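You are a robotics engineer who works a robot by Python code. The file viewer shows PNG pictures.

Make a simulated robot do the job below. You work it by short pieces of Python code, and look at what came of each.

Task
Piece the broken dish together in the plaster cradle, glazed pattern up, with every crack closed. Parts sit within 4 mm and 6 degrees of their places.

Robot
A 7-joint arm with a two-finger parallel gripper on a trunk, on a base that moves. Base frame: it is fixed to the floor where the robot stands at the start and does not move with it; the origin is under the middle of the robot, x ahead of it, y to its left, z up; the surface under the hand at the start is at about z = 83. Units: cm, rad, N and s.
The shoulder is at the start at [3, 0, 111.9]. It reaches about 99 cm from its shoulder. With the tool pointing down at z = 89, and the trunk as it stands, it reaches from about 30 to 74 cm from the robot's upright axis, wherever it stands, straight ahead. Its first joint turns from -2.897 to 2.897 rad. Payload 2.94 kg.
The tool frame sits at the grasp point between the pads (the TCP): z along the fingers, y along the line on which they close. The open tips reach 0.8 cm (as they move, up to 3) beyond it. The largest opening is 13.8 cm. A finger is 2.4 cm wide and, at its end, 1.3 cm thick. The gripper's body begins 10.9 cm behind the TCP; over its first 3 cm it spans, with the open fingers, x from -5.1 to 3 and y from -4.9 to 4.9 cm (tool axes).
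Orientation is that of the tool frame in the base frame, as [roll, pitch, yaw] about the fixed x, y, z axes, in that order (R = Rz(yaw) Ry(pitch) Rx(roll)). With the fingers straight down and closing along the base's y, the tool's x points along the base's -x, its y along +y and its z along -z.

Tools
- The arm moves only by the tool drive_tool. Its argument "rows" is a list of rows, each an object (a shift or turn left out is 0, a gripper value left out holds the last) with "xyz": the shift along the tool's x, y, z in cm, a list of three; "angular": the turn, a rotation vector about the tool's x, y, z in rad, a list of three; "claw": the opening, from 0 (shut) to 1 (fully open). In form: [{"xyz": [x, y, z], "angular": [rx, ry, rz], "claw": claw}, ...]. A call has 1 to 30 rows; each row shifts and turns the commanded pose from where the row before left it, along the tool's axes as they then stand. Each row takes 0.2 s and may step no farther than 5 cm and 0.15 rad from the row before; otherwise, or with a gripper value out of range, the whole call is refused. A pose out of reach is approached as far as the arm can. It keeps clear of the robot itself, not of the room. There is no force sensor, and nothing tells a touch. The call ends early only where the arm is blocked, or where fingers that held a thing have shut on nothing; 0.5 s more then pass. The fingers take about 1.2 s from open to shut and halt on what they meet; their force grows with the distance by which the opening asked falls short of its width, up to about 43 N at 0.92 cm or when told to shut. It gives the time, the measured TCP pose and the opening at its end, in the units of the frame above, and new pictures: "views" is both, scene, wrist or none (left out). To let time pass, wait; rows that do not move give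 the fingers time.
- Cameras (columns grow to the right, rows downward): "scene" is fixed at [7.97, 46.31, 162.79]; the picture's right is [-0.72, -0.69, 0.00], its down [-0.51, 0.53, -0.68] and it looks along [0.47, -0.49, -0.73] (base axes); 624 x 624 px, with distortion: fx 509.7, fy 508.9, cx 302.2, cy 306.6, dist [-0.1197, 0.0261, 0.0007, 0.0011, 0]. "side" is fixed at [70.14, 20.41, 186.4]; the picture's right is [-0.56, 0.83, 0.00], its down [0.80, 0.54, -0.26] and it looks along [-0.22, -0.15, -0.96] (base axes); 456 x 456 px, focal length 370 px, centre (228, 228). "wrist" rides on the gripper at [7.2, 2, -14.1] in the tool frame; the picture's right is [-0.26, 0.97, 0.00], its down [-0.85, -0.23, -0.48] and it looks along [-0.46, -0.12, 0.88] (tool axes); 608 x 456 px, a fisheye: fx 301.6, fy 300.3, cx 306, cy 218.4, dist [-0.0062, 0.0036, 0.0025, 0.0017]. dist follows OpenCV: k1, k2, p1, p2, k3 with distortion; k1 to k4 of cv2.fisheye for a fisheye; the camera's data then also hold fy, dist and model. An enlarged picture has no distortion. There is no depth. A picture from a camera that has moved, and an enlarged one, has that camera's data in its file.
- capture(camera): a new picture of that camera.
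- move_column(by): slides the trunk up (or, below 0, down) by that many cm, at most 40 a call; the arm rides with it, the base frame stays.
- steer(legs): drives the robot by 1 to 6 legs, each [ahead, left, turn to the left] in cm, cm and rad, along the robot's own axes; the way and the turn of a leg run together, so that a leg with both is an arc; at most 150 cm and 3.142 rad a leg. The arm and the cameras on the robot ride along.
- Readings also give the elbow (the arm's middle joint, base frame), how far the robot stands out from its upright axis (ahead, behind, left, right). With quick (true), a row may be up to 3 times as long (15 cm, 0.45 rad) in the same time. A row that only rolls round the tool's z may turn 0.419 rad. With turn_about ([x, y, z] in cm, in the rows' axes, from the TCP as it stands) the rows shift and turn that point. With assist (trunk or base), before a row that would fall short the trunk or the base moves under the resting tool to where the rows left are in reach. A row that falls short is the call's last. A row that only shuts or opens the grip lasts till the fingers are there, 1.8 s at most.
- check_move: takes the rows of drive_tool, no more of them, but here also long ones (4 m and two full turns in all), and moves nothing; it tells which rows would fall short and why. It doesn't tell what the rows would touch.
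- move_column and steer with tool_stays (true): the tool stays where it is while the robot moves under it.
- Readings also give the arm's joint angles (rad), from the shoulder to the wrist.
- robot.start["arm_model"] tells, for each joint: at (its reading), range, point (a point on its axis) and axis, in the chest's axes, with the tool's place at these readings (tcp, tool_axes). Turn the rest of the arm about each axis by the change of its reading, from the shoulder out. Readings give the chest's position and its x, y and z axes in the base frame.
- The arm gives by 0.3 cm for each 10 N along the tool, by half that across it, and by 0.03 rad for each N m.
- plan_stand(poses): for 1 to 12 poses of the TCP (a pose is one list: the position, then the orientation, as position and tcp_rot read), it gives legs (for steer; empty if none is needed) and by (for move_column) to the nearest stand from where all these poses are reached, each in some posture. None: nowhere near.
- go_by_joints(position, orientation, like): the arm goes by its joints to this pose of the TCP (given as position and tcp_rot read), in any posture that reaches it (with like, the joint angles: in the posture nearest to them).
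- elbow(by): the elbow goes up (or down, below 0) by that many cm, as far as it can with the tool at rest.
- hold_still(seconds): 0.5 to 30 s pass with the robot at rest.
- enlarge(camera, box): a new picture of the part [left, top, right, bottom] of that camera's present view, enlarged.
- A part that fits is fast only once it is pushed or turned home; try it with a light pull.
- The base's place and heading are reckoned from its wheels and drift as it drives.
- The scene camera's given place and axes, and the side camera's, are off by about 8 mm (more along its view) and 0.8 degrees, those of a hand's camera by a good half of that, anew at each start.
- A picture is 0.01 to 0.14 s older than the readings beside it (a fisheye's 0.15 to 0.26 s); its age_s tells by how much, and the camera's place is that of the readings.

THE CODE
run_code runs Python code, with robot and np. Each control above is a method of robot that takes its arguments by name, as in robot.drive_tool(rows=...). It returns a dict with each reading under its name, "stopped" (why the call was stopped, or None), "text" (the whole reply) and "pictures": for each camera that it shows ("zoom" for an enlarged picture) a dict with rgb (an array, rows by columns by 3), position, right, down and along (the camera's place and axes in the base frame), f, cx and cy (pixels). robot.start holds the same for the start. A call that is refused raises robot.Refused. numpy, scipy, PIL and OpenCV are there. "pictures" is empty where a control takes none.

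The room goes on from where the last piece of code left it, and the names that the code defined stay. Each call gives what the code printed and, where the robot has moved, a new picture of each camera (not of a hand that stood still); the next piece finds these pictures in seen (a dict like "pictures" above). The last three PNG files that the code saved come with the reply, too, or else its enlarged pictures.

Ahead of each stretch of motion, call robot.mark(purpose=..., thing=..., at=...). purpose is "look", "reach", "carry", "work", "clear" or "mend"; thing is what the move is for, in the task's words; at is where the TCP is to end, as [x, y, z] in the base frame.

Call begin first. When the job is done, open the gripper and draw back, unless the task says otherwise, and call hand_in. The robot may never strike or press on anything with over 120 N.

Request:
begin()

```text
The code runs in /workdir/runs/start0.
t: 0.0
position: [39.6, -17.53, 117.8]
tcp_rot: [3.14, 0.001, 3.141]
opening: 13.8
joint angles: [0.063, 0.061, -0.408, 1.688, 0.024, 1.398, -0.475]
elbow: [8.48, -1.5, 147.56]
trunk travel left (down, up): [-34.0, 11.4]
robot x, y, heading: [-0.22, -0.07, -0.0]
stands out: [44.6, 28.3, 28.3, 28.3]
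chest position: [0.04, -0.03, 111.85]
chest axes: [[1.0, 0.0, 0.0], [0.0, 1.0, 0.0], [0.0, 0.0, 1.0]]
at 0 s; pictures: scene, wrist, side
```

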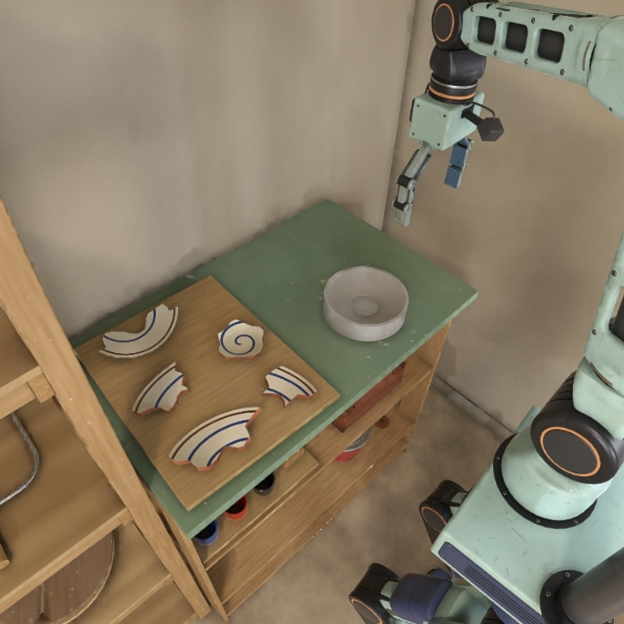

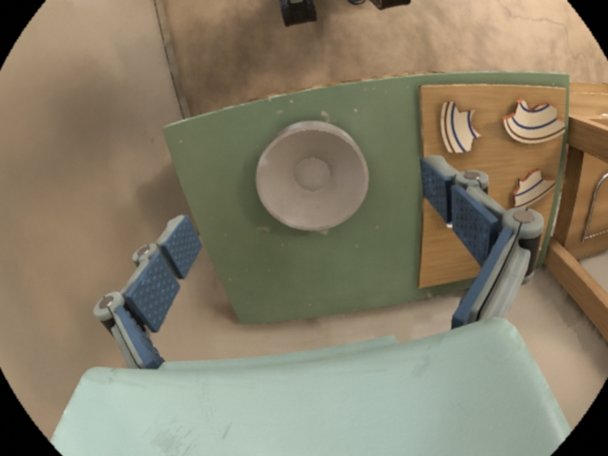

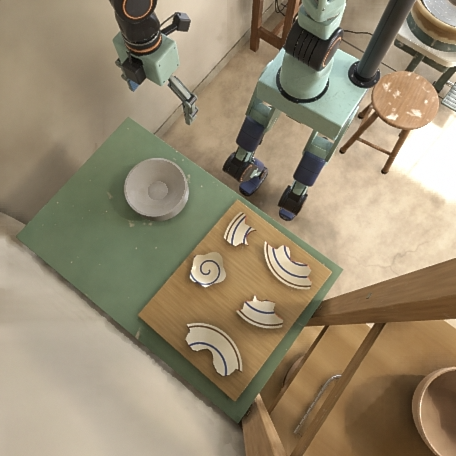

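```python
import pprint
s=robot.start
print({k:v for k,v in s.items() if k not in('pictures',)})
for k,p in s['pictures'].items():
    print(k,{a:(b if a!='rgb' else b.shape) for a,b in p.items()})
from PIL import Image
z1=robot.enlarge(camera='side',box=[170,195,330,390])
z2=robot.enlarge(camera='scene',box=[85,275,335,490])
z3=robot.enlarge(camera='scene',box=[310,250,420,360])
for z in (z1,z2,z3):
    print(z['text']); print({a:(b if a!='rgb' else b.shape) for a,b in z['pictures']['zoom'].items()})
```

```text
{'stopped': None, 'text': 't: 0.0\nposition: [39.6, -17.53, 117.8]\ntcp_rot: [3.14, 0.001, 3.141]\nopening: 13.8\njoint angles: [0.063, 0.061, -0.408, 1.688, 0.024, 1.398, -0.475]\nelbow: [8.48, -1.5, 147.56]\ntrunk travel left (down, up): [-34.0, 11.4]\nrobot x, y, heading: [-0.22, -0.07, -0.0]\nstands out: [44.6, 28.3, 28.3, 28.3]\nchest position: [0.04, -0.03, 111.85]\nchest axes: [[1.0, 0.0, 0.0], [0.0, 1.0, 0.0], [0.0, 0.0, 1.0]]', 't': 0.0, 'position': [39.6, -17.53, 117.8], 'tcp_rot': [3.14, 0.001, 3.141], 'opening': 13.8, 'joint angles': [0.063, 0.061, -0.408, 1.688, 0.024, 1.398, -0.475], 'elbow': [8.48, -1.5, 147.56], 'trunk travel left (down, up)': [-34.0, 11.4], 'robot x, y, heading': [-0.22, -0.07, -0.0], 'stands out': [44.6, 28.3, 28.3, 28.3], 'chest position': [0.04, -0.03, 111.85], 'chest axes': [[1.0, 0.0, 0.0], [0.0, 1.0, 0.0], [0.0, 0.0, 1.0]], 'arm_model': {'at': [0.06283, 0.06161, -0.40753, 1.68791, 0.02496, 1.39714, -0.47403], 'range': [[-2.86234, 2.86234], [-1.46608, 2.05949], [-2.56563, 2.56563], [0.03491, 2.56563], [-2.86234, 2.86234], [-2.00713, 2.00713], [-3.00197, 3.00197]], 'point': [[3.0, 0.0, -14.0], [3.0, 0.0, 0.0], [3.67, -0.04, 10.78], [8.26, -1.69, 35.74], [18.64, -6.92, 37.17], [39.49, -17.62, 33.06], [39.49, -17.62, 26.06]],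 'axis': [[0.0, 0.0, -1.0], [0.0628, 0.998, 0.0], [0.0615, -0.0039, 0.9981], [0.4525, 0.8914, -0.0244], [0.8763, -0.4496, -0.1728], [0.4565, 0.8897, 0.0001], [0.0, 0.0001, -1.0]], 'slides': [False, False, False, False, False, False, False], 'tcp': [39.49, -17.62, 5.86], 'tool_axes': [[-1.0, 0.0, 0.0], [0.0, 1.0, 0.0001], [0.0, 0.0001, -1.0]]}}
scene {'position': array([  7.97,  46.31, 162.79]), 'right': array([-0.7223, -0.6915,  0.    ]), 'down': array([-0.507 ,  0.5296, -0.6801]), 'along': array([ 0.4703, -0.4912, -0.7332]), 'f': 509.7, 'cx': 302.2, 'cy': 306.6, 'fy': 508.9, 'dist': array([-0.1197,  0.0261,  0.0007,  0.0011,  0.    ]), 'model': 'radial', 'age_s': 0.101, 'rgb': (624, 624, 3)}
wrist {'position': array([ 32.13, -15.62, 131.79]), 'right': array([ 0.2622,  0.9651, -0.0022]), 'down': array([ 0.8488, -0.2294,  0.4763]), 'along': array([ 0.4592, -0.1267, -0.8793]), 'f': 301.6, 'cx': 306.0, 'cy': 218.4, 'fy': 300.3, 'dist': array([-0.0062,  0.0036,  0.0025,  0.0017]), 'model': 'fisheye', 'age_s': 0.226, 'rgb': (456, 608, 3)}
side {'position': array([ 70.14,  20.41, 186.4 ]), 'right': array([-0.5571,  0.8305,  0.    ]), 'down': array([ 0.8009,  0.5373, -0.2644]), 'along': array([-0.2196, -0.1473, -0.9644]), 'f': 370.4, 'cx': 228.0, 'cy': 228.0, 'age_s': 0.089, 'rgb': (456, 456, 3)}
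2.34 times; it has an f, cx and cy of its own
{'position': array([ 70.14,  20.41, 186.4 ]), 'right': array([-0.5571,  0.8305,  0.    ]), 'down': array([ 0.8009,  0.5373, -0.2644]), 'along': array([-0.2196, -0.1473, -0.9644]), 'f': 866.1, 'cx': 176.6, 'cy': 77.2, 'age_s': 0.089, 'rgb': (456, 456, 3)}
2.41 times; it has an f, cx and cy of its own
{'position': array([  7.97,  46.31, 162.79]), 'right': array([-0.7223, -0.6915,  0.    ]), 'down': array([-0.507 ,  0.5296, -0.6801]), 'along': array([ 0.4703, -0.4912, -0.7332]), 'f': 1227.5, 'cx': 543.9, 'cy': 121.3, 'age_s': 0.101, 'rgb': (624, 624, 3)}
5.62 times; it has an f, cx and cy of its own
{'position': array([  7.97,  46.31, 162.79]), 'right': array([-0.7223, -0.6915,  0.    ]), 'down': array([-0.507 ,  0.5296, -0.6801]), 'along': array([ 0.4703, -0.4912, -0.7332]), 'f': 2866.7, 'cx': -43.7, 'cy': 321.4, 'age_s': 0.101, 'rgb': (624, 624, 3)}
at 0 s; pictures: 002_zoom.png, 003_zoom.png, 004_zoom.png
```

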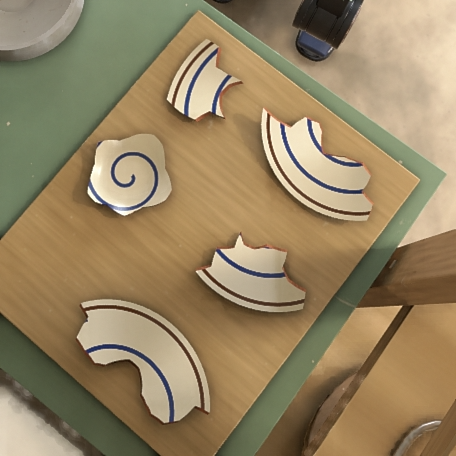

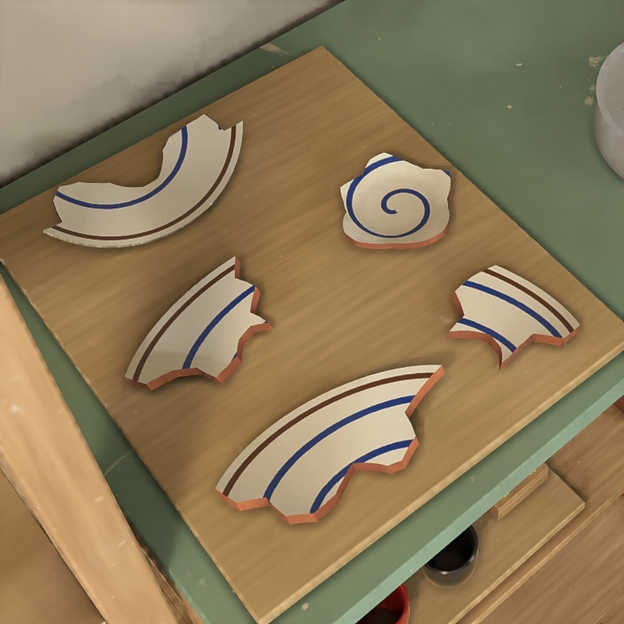

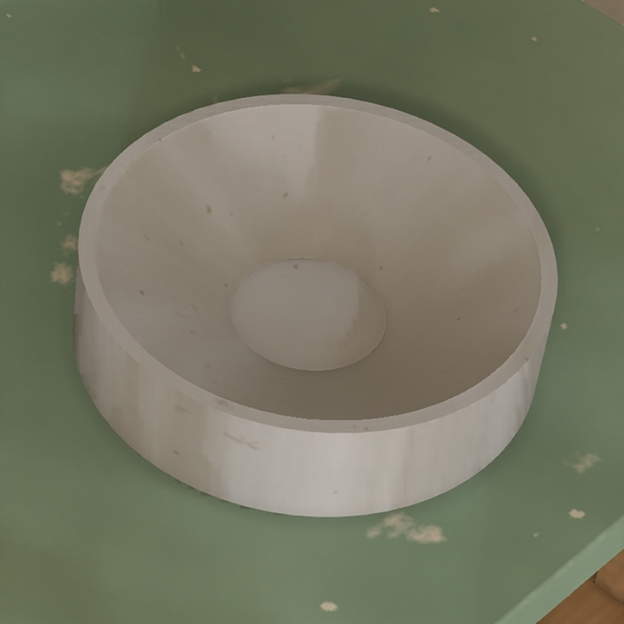

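```python
import cv2, pickle
from PIL import Image, ImageDraw
def zoom(cam,cx,cy,half):
    return robot.enlarge(camera=cam,box=[int(cx-half),int(cy-half),int(cx+half),int(cy+half)])['pictures']['zoom']
side_c={'C':(208,269),'A':(240,229),'B':(288,265),'D':(260,312),'E':(214,349),'K':(156,189)}
scene_c={'C':(241,339),'A':(290,385),'B':(214,438),'D':(160,389),'E':(140,331),'K':(366,303)}
Z={}
for k in side_c:
    Z[k,'side']=zoom('side',*side_c[k],38)
    Z[k,'scene']=zoom('scene',*scene_c[k],52)
pickle.dump(Z,open('Z.pkl','wb'))
def sheet(keys,fn,sz=760):
    W=Image.new('RGB',(sz*2,sz*len(keys)))
    for i,k in enumerate(keys):
        for j,c in enumerate(['side','scene']):
            W.paste(Image.fromarray(Z[k,c]['rgb']).resize((sz,sz),Image.LANCZOS),(j*sz,i*sz))
    W.save(fn)
sheet('CA','s1.png');sheet('BD','s2.png');sheet('EK','s3.png')
```

```text
at 0 s; pictures: s1.png, s2.png, s3.png
```

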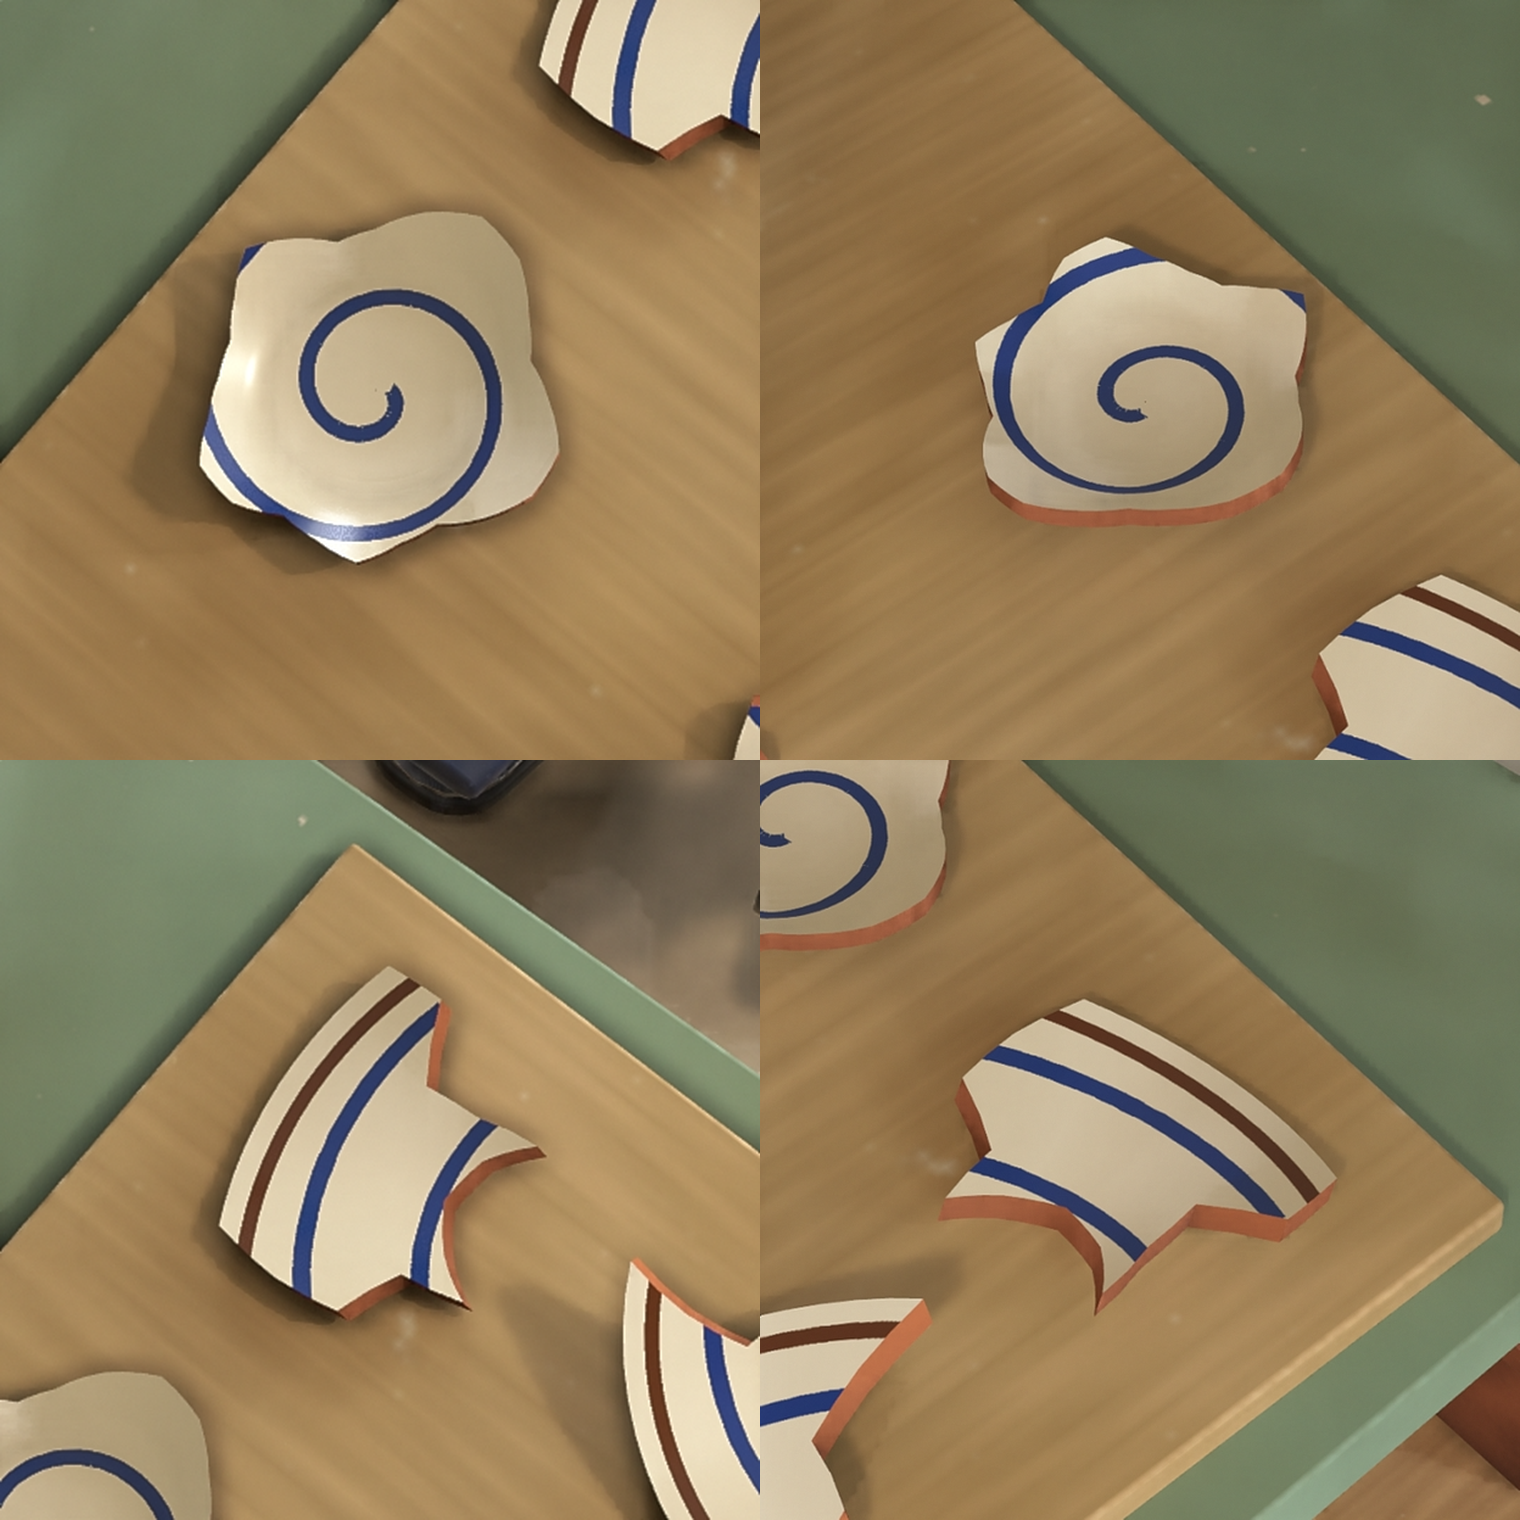

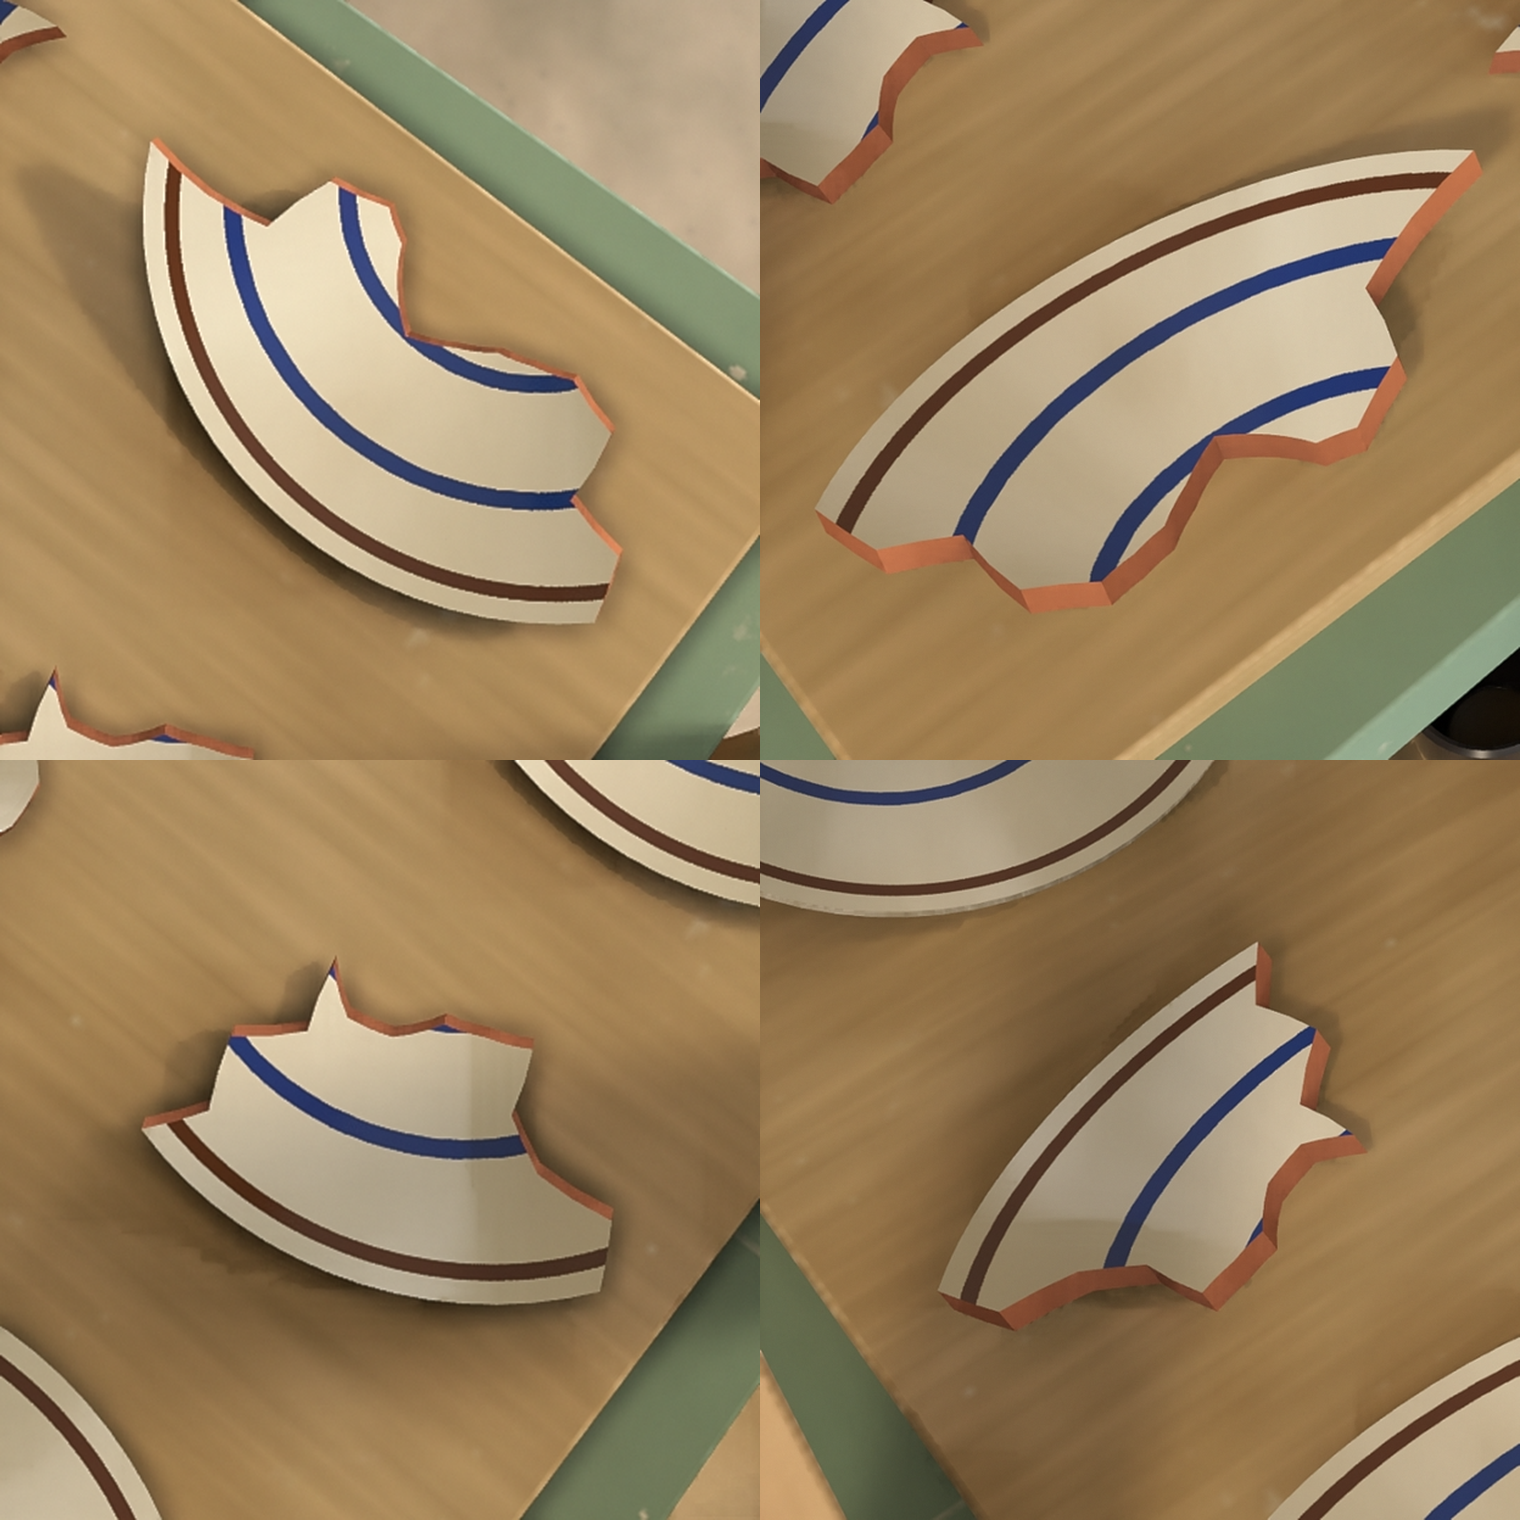

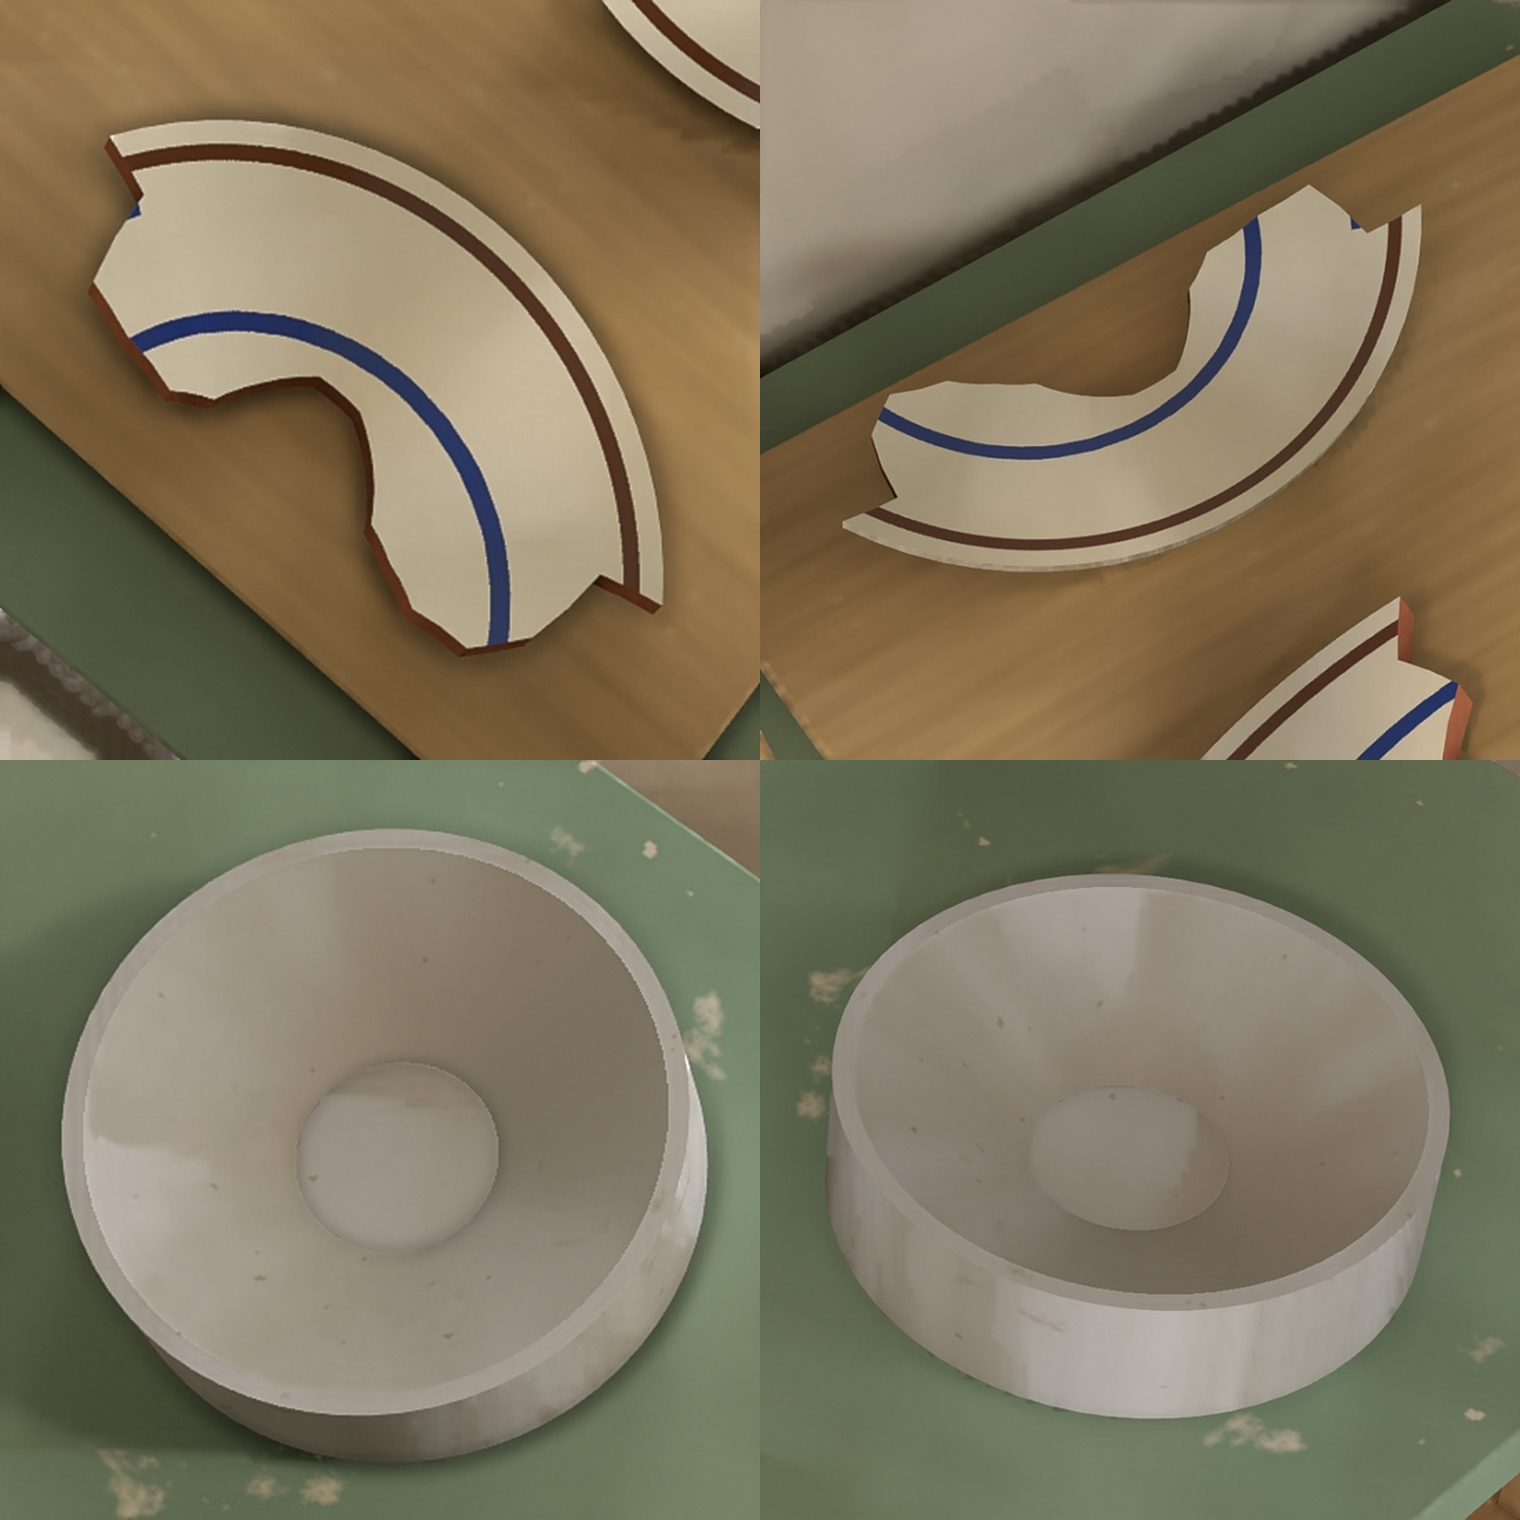

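```python
from scipy.spatial.transform import Rotation as Rot
from scipy.optimize import least_squares
np.set_printoptions(precision=3,suppress=True,linewidth=160)
def camR(p):
    M=np.stack([p['right'],p['down'],p['along']],1); u,_,vt=np.linalg.svd(M); return u@vt
def nrm(p,uv,sz=None):
    uv=np.array(uv,float)
    if sz: uv=(uv+.5)*p['rgb'].shape[0]/sz-.5
    return np.stack([(uv[...,0]-p['cx'])/p['f'],(uv[...,1]-p['cy'])/p.get('fy',p['f'])],-1)
def ray(p,uv,sz=None):
    n=nrm(p,uv,sz); d=camR(p)@np.r_[n,1]; return np.array(p['position']),d/np.linalg.norm(d)
def tri(rs):
    A=sum(np.eye(3)-np.outer(d,d) for o,d in rs); b=sum((np.eye(3)-np.outer(d,d))@o for o,d in rs)
    x=np.linalg.solve(A,b); return x,[round(float(np.linalg.norm(np.cross(x-o,d))),3) for o,d in rs]
M={'C':[((245,249),(545,294)),((199,465),(346,237)),((358,563),(215,343)),((375,391),(385,402)),((337,241),(535,376)),((438,526),(232,415))],
'A':[((389,206),(577,417)),((219,465),(324,239)),((440,240),(526,458)),((427,325),(433,445)),((464,542),(185,437)),((402,515),(231,389)),((342,551),(202,317)),((354,84),(743,445))],
'B':[((152,141),(713,151)),((268,226),(606,289)),((331,181),(637,358)),((405,336),(456,436)),((595,623),(56,511)),((618,554),(119,549)),((571,500),(203,535)),((610,433),(264,590))],
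'D':[((142,368),(498,182)),((209,350),(495,244)),((231,277),(557,269)),((308,271),(540,344)),((531,290),(445,532)),((611,459),(241,552)),((600,532),(178,531))],
'E':[((112,135),(661,204)),((144,195),(607,233)),((94,283),(549,185)),((171,391),(447,252)),((662,604),(83,522)),((600,575),(138,497)),((466,649),(129,395)),((412,609),(187,381))]}
for k,v in M.items():
    for a,b in v:
        print(k,*tri([ray(Z[k,'side'],a,760),ray(Z[k,'scene'],b,760)]))
for a,b in [((424,199),(154,370)),((313,418),(352,336)),((260,518),(340,243))]:
    print('K',*tri([ray(Z['K','side'],a,760),ray(Z['K','scene'],b,760)]))
w1=robot.enlarge(camera='wrist',box=[230,90,400,260])['pictures']['zoom']
w2=robot.enlarge(camera='wrist',box=[410,60,580,230])['pictures']['zoom']
for w in (w1,w2): print({a:(b if a!='rgb' else b.shape) for a,b in w.items()})
print({a:(b if a!='rgb' else b.shape) for a,b in Z['C','side'].items()})
```

```text
C [59.364  2.592 84.862] [1.041, 1.041]
C [64.96   5.021 84.844] [1.047, 1.047]
C [64.685 10.105 84.755] [0.995, 0.995]
C [60.474  7.691 83.663] [1.031, 1.031]
C [57.702  4.535 84.395] [1.067, 1.067]
C [62.613 11.302 84.449] [0.979, 0.979]
A [41.363  6.161 84.739] [1.03, 1.03]
A [50.276  6.304 83.986] [1.044, 1.044]
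A [41.422  7.961 84.817] [1.04, 1.04]
A [43.606  9.003 84.256] [1.071, 1.071]
A [48.285 13.274 84.286] [0.97, 0.97]
A [48.581 11.386 84.109] [0.983, 0.983]
A [50.481 10.588 84.572] [0.97, 0.97]
A [38.386  3.037 83.208] [1.074, 1.074]
B [45.272 16.678 86.811] [0.955, 0.955]
B [45.097 20.564 85.249] [0.92, 0.92]
B [43.084 21.349 85.458] [0.922, 0.922]
B [45.304 25.358 84.119] [0.872, 0.872]
B [49.554 33.508 86.119] [0.785, 0.785]
B [47.664 33.078 86.294] [0.803, 0.803]
B [46.95  31.384 85.511] [0.829, 0.829]
B [44.811 31.294 85.676] [0.806, 0.806]
D [65.234 20.398 84.762] [0.94, 0.94]
D [63.815 21.623 84.487] [0.929, 0.929]
D [61.875 21.033 84.619] [0.904, 0.904]
D [60.539 22.683 84.216] [0.906, 0.906]
D [57.583 27.906 84.403] [0.837, 0.837]
D [60.226 31.944 85.245] [0.831, 0.831]
D [61.962 32.685 85.113] [0.815, 0.815]
E [75.406 11.73  86.126] [0.989, 0.989]
E [76.207 13.244 85.44 ] [0.983, 0.983]
E [78.699 13.454 85.812] [0.962, 0.962]
E [79.884 16.597 84.434] [0.959, 0.959]
E [76.911 29.904 86.362] [0.869, 0.869]
E [77.261 28.259 85.635] [0.861, 0.861]
E [80.649 26.441 85.634] [0.899, 0.899]
E [80.718 24.799 84.789] [0.908, 0.908]
K [ 48.424 -12.063  93.514] [5.816, 5.816]
K [ 51.305 -19.59   83.164] [1.261, 1.261]
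K [ 54.009 -20.141  83.876] [0.231, 0.231]
{'position': array([ 32.13, -15.62, 131.79]), 'right': array([ 0.262,  0.965, -0.002]), 'down': array([ 0.849, -0.229,  0.476]), 'along': array([ 0.459, -0.127, -0.879]), 'f': 980.5, 'cx': 269.7, 'cy': 465.0, 'age_s': 0.226, 'rgb': (608, 608, 3)}
{'position': array([ 32.13, -15.62, 131.79]), 'right': array([ 0.262,  0.965, -0.002]), 'down': array([ 0.849, -0.229,  0.476]), 'along': array([ 0.459, -0.127, -0.879]), 'f': 534.5, 'cx': -192.4, 'cy': 521.6, 'age_s': 0.226, 'rgb': (608, 608, 3)}
{'position': array([ 70.14,  20.41, 186.4 ]), 'right': array([-0.557,  0.831,  0.   ]), 'down': array([ 0.801,  0.537, -0.264]), 'along': array([-0.22 , -0.147, -0.964]), 'f': 2222.2, 'cx': 348.0, 'cy': -18.0, 'age_s': 0.089, 'rgb': (456, 456, 3)}
at 0 s; pictures: 017_zoom.png, 018_zoom.png
```

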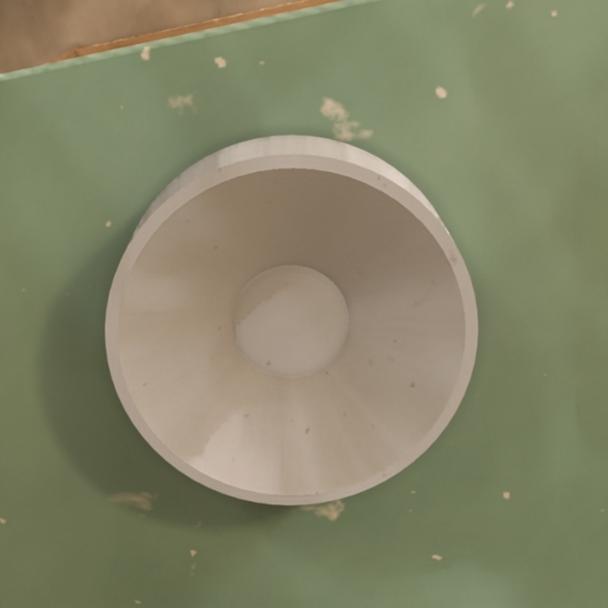

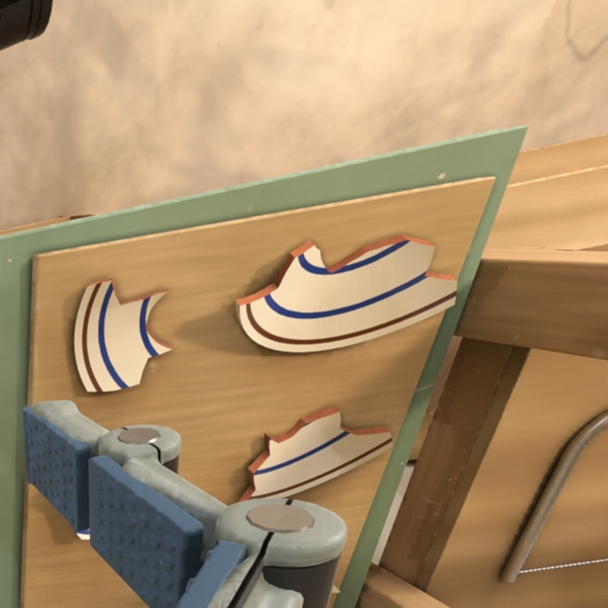

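```python
import time
def tiles(cam,x0,y0,x1,y1,w,st):
    out=[]
    W,H={'scene':(624,624),'side':(456,456),'wrist':(608,456)}[cam]
    nx=max(1,int(np.ceil((x1-x0-w)/st))+1); ny=max(1,int(np.ceil((y1-y0-w)/st))+1)
    for y in np.linspace(y0,max(y0,y1-w),ny):
        for x in np.linspace(x0,max(x0,x1-w),nx):
            x_=int(min(max(x,0),W-w));y_=int(min(max(y,0),H-w))
            try: out.append(robot.enlarge(camera=cam,box=[x_,y_,x_+w,y_+w])['pictures']['zoom'])
            except robot.Refused as e: print('ref',cam,x_,y_,e)
    return out
def sample(T,n):
    # n: HxWx2 normalised coords
    out=np.zeros(n.shape[:2]+(3,),np.uint8); best=np.full(n.shape[:2],0.0)
    for p in T:
        h,w=p['rgb'].shape[:2]
        u=(n[...,0]*p['f']+p['cx']-.5).astype(np.float32); v=(n[...,1]*p['f']+p['cy']-.5).astype(np.float32)
        m=np.minimum(np.minimum(u,w-1-u),np.minimum(v,h-1-v))
        sel=m>best
        if sel.any():
            im=cv2.remap(p['rgb'],np.clip(u,-10,w+10),np.clip(v,-10,h+10),cv2.INTER_LINEAR); out[sel]=im[sel]; best[sel]=m[sel]
    return out
def proj(cam,X):
    R,t=cam; q=(np.asarray(X)-t)@R; return q[...,:2]/np.maximum(q[...,2:],1e-3)
def ortho(T,cam,z,x0,x1,y0,y1,s):
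    # image: col = x, row = -y  (seen from above, x right, y up)
    xs=x0+np.arange(int((x1-x0)*s))/s; ys=y1-np.arange(int((y1-y0)*s))/s
    X,Y=np.meshgrid(xs,ys); Zz=z(X,Y) if callable(z) else np.full_like(X,z)
    return sample(T,proj(cam,np.stack([X,Y,Zz],-1)))
t0=time.time()
T0={}
T0['side']=tiles('side',15,110,350,430,76,66)
T0['scene']=tiles('scene',65,190,485,545,104,88)
T0['wrist']=tiles('wrist',155,60,580,330,100,80)
print(time.time()-t0,{k:len(v) for k,v in T0.items()})
cam0={k:(camR(v[0]),np.array(v[0]['position'],float)) for k,v in T0.items()}
pickle.dump(T0,open('T0.pkl','wb'))
for k in T0: Image.fromarray(ortho(T0[k],cam0[k],83,30,92,-45,45,14)).save(f'o_{k}.png')
```

```text
49.936705112457275 {'side': 25, 'scene': 20, 'wrist': 24}
at 0 s; pictures: o_side.png, o_scene.png, o_wrist.png
```

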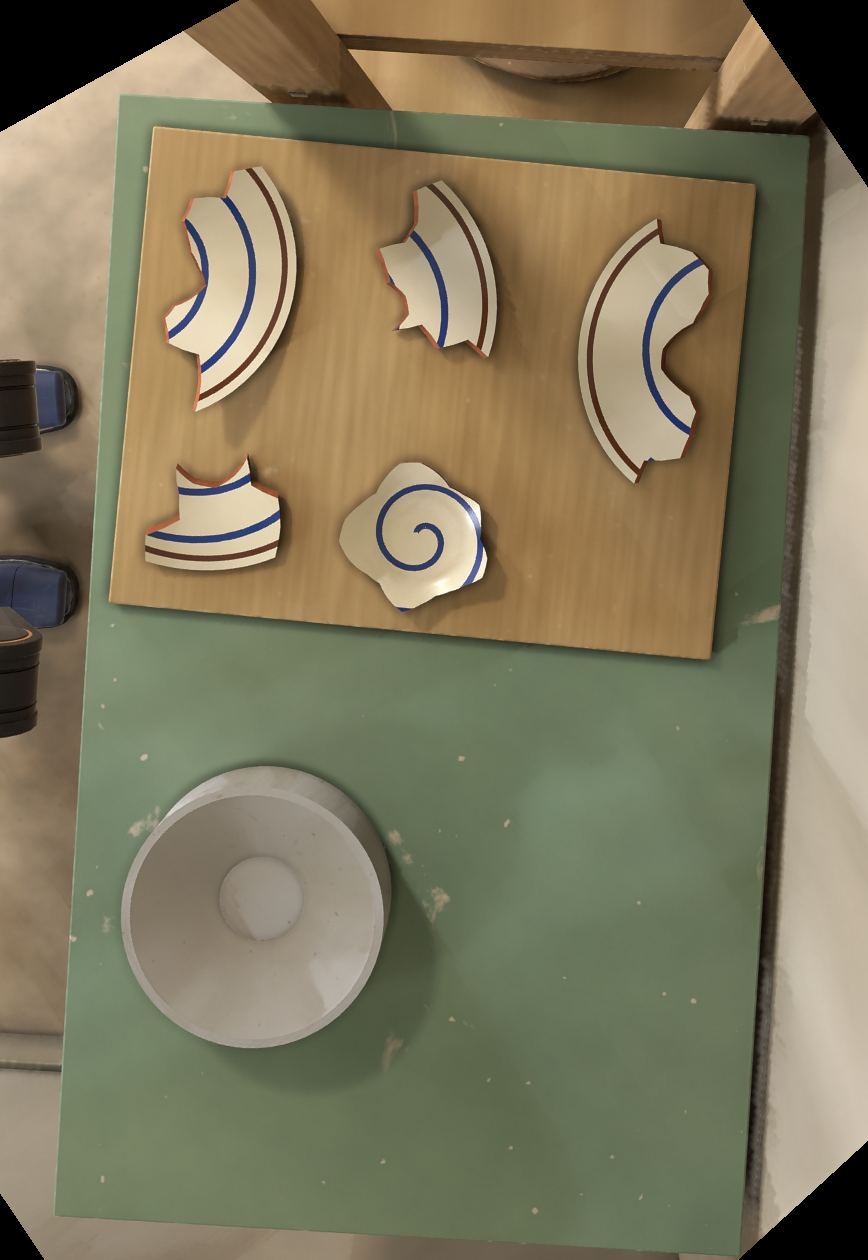

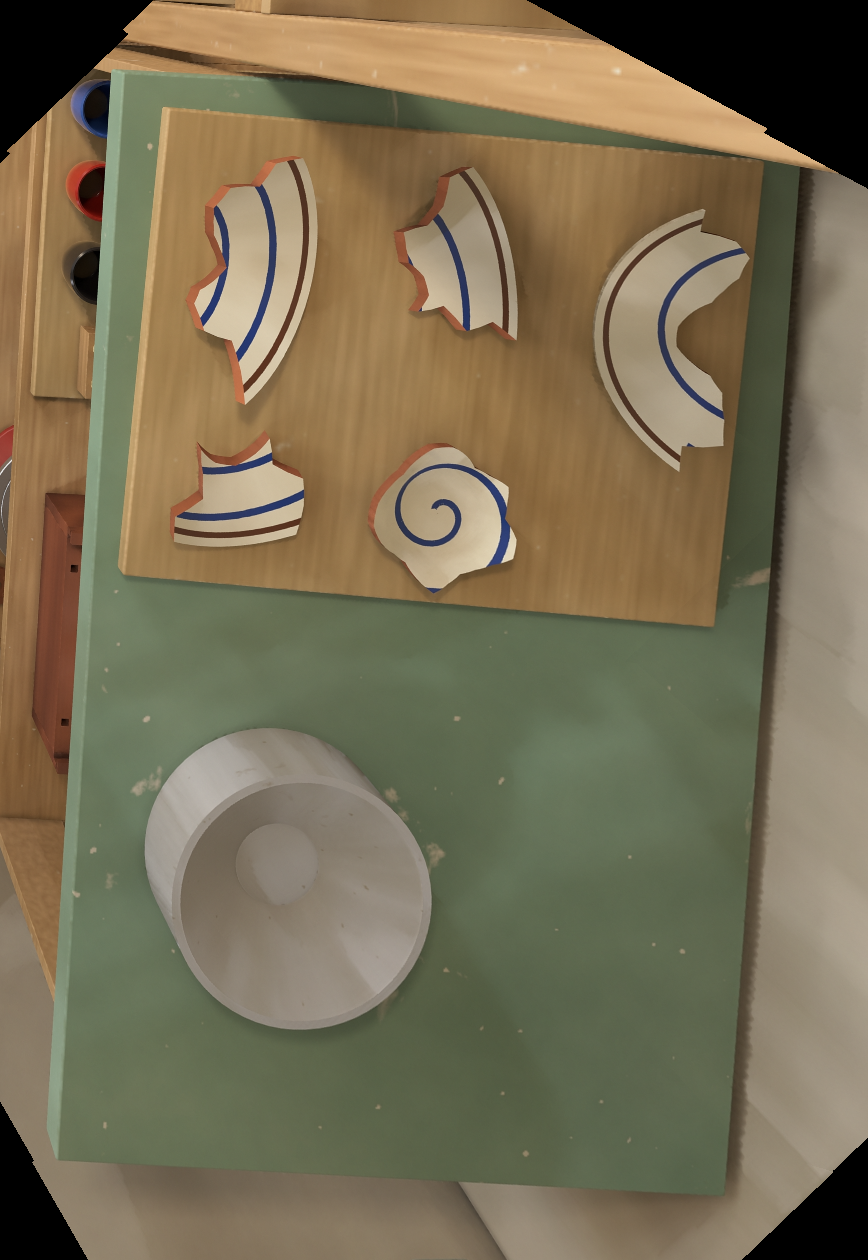

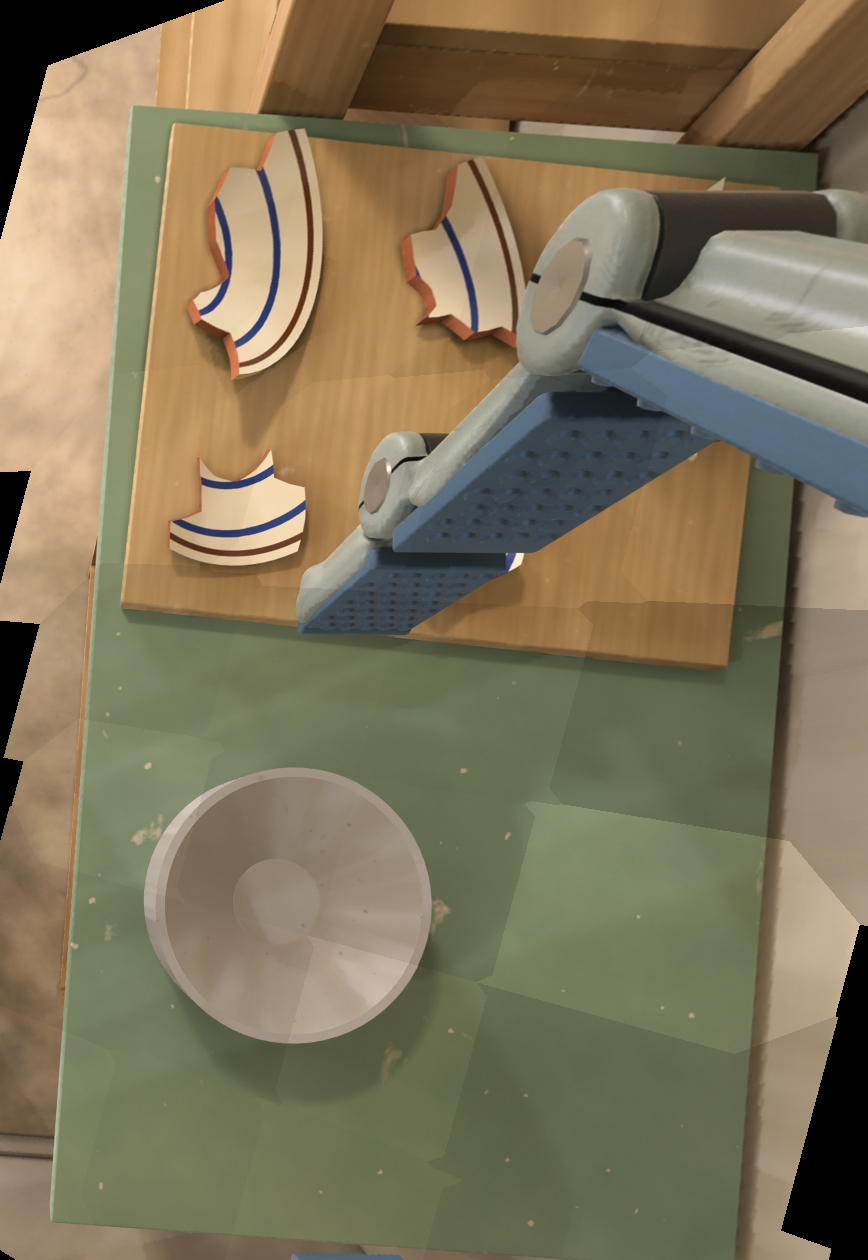

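```python
SP=[[(145,170),(150,146),(157,179)],[(112,626),(116,591),(118,634)],[(114,680),(118,644),(120,688)],[(144,757),(146,719),(148,766)],[(461,759),(457,718),(463,770)],[(507,823),(501,781),(507,835)],[(678,728),(669,688),(680,743)],[(639,903),(630,857),(638,916)],[(693,1001),(682,951),(691,1015)],[(664,994),(654,944),(662,1008)],[(451,1019),(446,970),(451,1030)],[(488,1080),(482,1028),(486,1092)],[(528,1083),(520,1031),(526,1095)],[(511,1148),(503,1093),(507,1160)],[(612,1157),(601,1101),(608,1170)],[(535,1211),(526,1154),(531,1223)],[(383,1161),(378,1107),(380,1172)],[(102,1179),(105,1125),(101,1186)],[(90,892),(93,850),(92,900)],[(501,125),None,(512,139)],[(323,1182),(320,1127),(321,1192)],[(641,1197),(629,1140),(636,1211)],[(565,978),(556,929),(563,991)]]
def speck(T,cam,x,y,z,h=0.6,s=50):
    for it in range(2):
        im=ortho(T,cam,z,x-h,x+h,y-h,y+h,s)
        g=cv2.GaussianBlur(im[...,0].astype(np.float32),(0,0),1.0); bg=np.median(g); g=g-bg
        n=g.shape[0]; yy,xx=np.mgrid[:g.shape[0],:g.shape[1]]
        gm=np.where(np.hypot(xx-h*s,yy-h*s)<h*s*.7,g,0)
        pk=gm.max(); 
        if pk<6: return None,im,pk
        nl,lab=cv2.connectedComponents((g>pk*.35).astype(np.uint8)); l=lab.flat[gm.argmax()]
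        w=np.clip(g/pk-.35,0,.35)*(lab==l)
        x=x-h+(w*xx).sum()/w.sum()/s; y=y+h-(w*yy).sum()/w.sum()/s
    return proj(cam,[x,y,z]),im,pk
names=['side','scene','wrist']
obs=[]
for i,sp in enumerate(SP):
    for k,uv in zip(names,sp):
        if uv is None: continue
        n,im,pk=speck(T0[k],cam0[k],30+uv[0]/14,45-uv[1]/14,83)
        if n is not None: obs.append((k,i,n))
def upd(c,v): return (Rot.from_rotvec(v[:3]).as_matrix()@c[0],c[1]+v[3:6])
sig={'side':(.014,.8),'scene':(.014,.8),'wrist':(.008,.45)}
def res(v):
    cs={k:upd(cam0[k],v[6*j:6*j+6]) for j,k in enumerate(names)}
    zt=v[18]; P=v[19:].reshape(-1,2); r=[]
    for k,i,n in obs:
        X=np.r_[P[i],zt]; d=cs[k][0]@np.r_[n,1]; d/=np.linalg.norm(d)
        r+=list(np.cross(X-cs[k][1],d)/.02)
    for j,k in enumerate(names): r+=list(v[6*j:6*j+3]/sig[k][0])+list(v[6*j+3:6*j+6]/sig[k][1])
    r.append((zt-83)/.5)
    return np.array(r)
v0=np.r_[np.zeros(18),83,np.array([[30+s[0][0]/14,45-s[0][1]/14] for s in SP]).ravel()]
o=least_squares(res,v0,loss='soft_l1',f_scale=2)
print(o.x[:18].reshape(3,6),o.x[18]); r=o.fun[:-19].reshape(-1,3)*.02; print(np.linalg.norm(r,axis=1))
cam1={k:upd(cam0[k],o.x[6*j:6*j+6]) for j,k in enumerate(names)}; zt=o.x[18]; SPK=o.x[19:].reshape(-1,2)
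for k,v in M.items():
    for a,b in v:
        rs=[]
        for c,uv in (('side',a),('scene',b)):
            d=cam1[c][0]@np.r_[nrm(Z[k,c],uv,760),1]; rs.append((cam1[c][1],d/np.linalg.norm(d)))
        print(k,*tri(rs))
g1=zoom('scene',440,165,70); g2=zoom('side',155,75,55)
```

```text
[[-0.005 -0.003 -0.004 -0.001 -0.224 -0.34 ]
 [-0.019  0.001 -0.011  0.106 -0.31   0.495]
 [-0.003 -0.001  0.007 -0.033  0.17   0.02 ]] 82.9206912048451
[0.215 0.017 0.03  0.021 0.009 0.01  0.018 0.009 0.009 0.012 0.004 0.007 0.005 0.003 0.006 0.002 0.013 0.013 0.005 0.011 0.017 0.005 0.004 0.005 0.003 0.001
 0.002 0.004 0.001 0.003 0.005 0.006 0.012 0.004 0.001 0.006 0.002 0.    0.003 0.005 0.002 0.005 0.004 0.002 0.004 0.009 0.004 0.01  0.003 0.003 0.005 0.007
 0.01  0.005 0.007 0.003 0.005 0.019 0.019 0.006 0.002 0.004 0.007 0.003 0.006 0.003 0.005 0.002]
C [59.272  1.234 86.05 ] [0.016, 0.016]
C [64.832  3.624 86.08 ] [0.006, 0.006]
C [64.608  8.664 85.921] [0.009, 0.009]
C [60.421  6.273 84.8  ] [0.004, 0.004]
C [57.645  3.16  85.529] [0.023, 0.023]
C [62.571  9.855 85.57 ] [0.017, 0.017]
A [41.432  4.838 85.613] [0.005, 0.005]
A [50.297  4.937 84.989] [0.014, 0.014]
A [41.509  6.627 85.662] [0.03, 0.03]
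A [43.692  7.646 85.114] [0.065, 0.065]
A [48.385 11.873 85.158] [0.004, 0.004]
A [48.661  9.994 85.015] [0.006, 0.006]
A [50.54   9.199 85.519] [0.024, 0.024]
A [38.437  1.726 84.091] [0.017, 0.017]
B [45.423 15.298 87.574] [0.025, 0.025]
B [45.284 19.147 85.955] [0.009, 0.009]
B [43.288 19.942 86.117] [0.02, 0.02]
B [45.533 23.903 84.759] [0.01, 0.01]
B [49.833 32.008 86.698] [0.028, 0.028]
B [47.951 31.596 86.845] [0.009, 0.009]
B [47.226 29.906 86.078] [0.001, 0.001]
B [45.097 29.834 86.211] [0.021, 0.021]
D [65.249 18.867 85.792] [0.01, 0.01]
D [63.858 20.086 85.479] [0.008, 0.008]
D [61.932 19.513 85.592] [0.019, 0.019]
D [60.627 21.154 85.143] [0.007, 0.007]
D [57.747 26.361 85.208] [0.035, 0.035]
D [60.402 30.364 86.027] [0.01, 0.01]
D [62.126 31.086 85.915] [0.025, 0.025]
E [75.201 10.246 87.427] [0.002, 0.002]
E [76.005 11.733 86.737] [0.002, 0.002]
E [78.458 11.935 87.144] [0.02, 0.02]
E [79.655 15.023 85.748] [0.013, 0.013]
E [76.852 28.235 87.436] [0.002, 0.002]
E [77.181 26.595 86.744] [0.023, 0.023]
E [80.498 24.773 86.818] [0.0, 0.0]
E [80.552 23.138 86.002] [0.009, 0.009]
at 0 s; pictures: 088_zoom.png, 089_zoom.png
```

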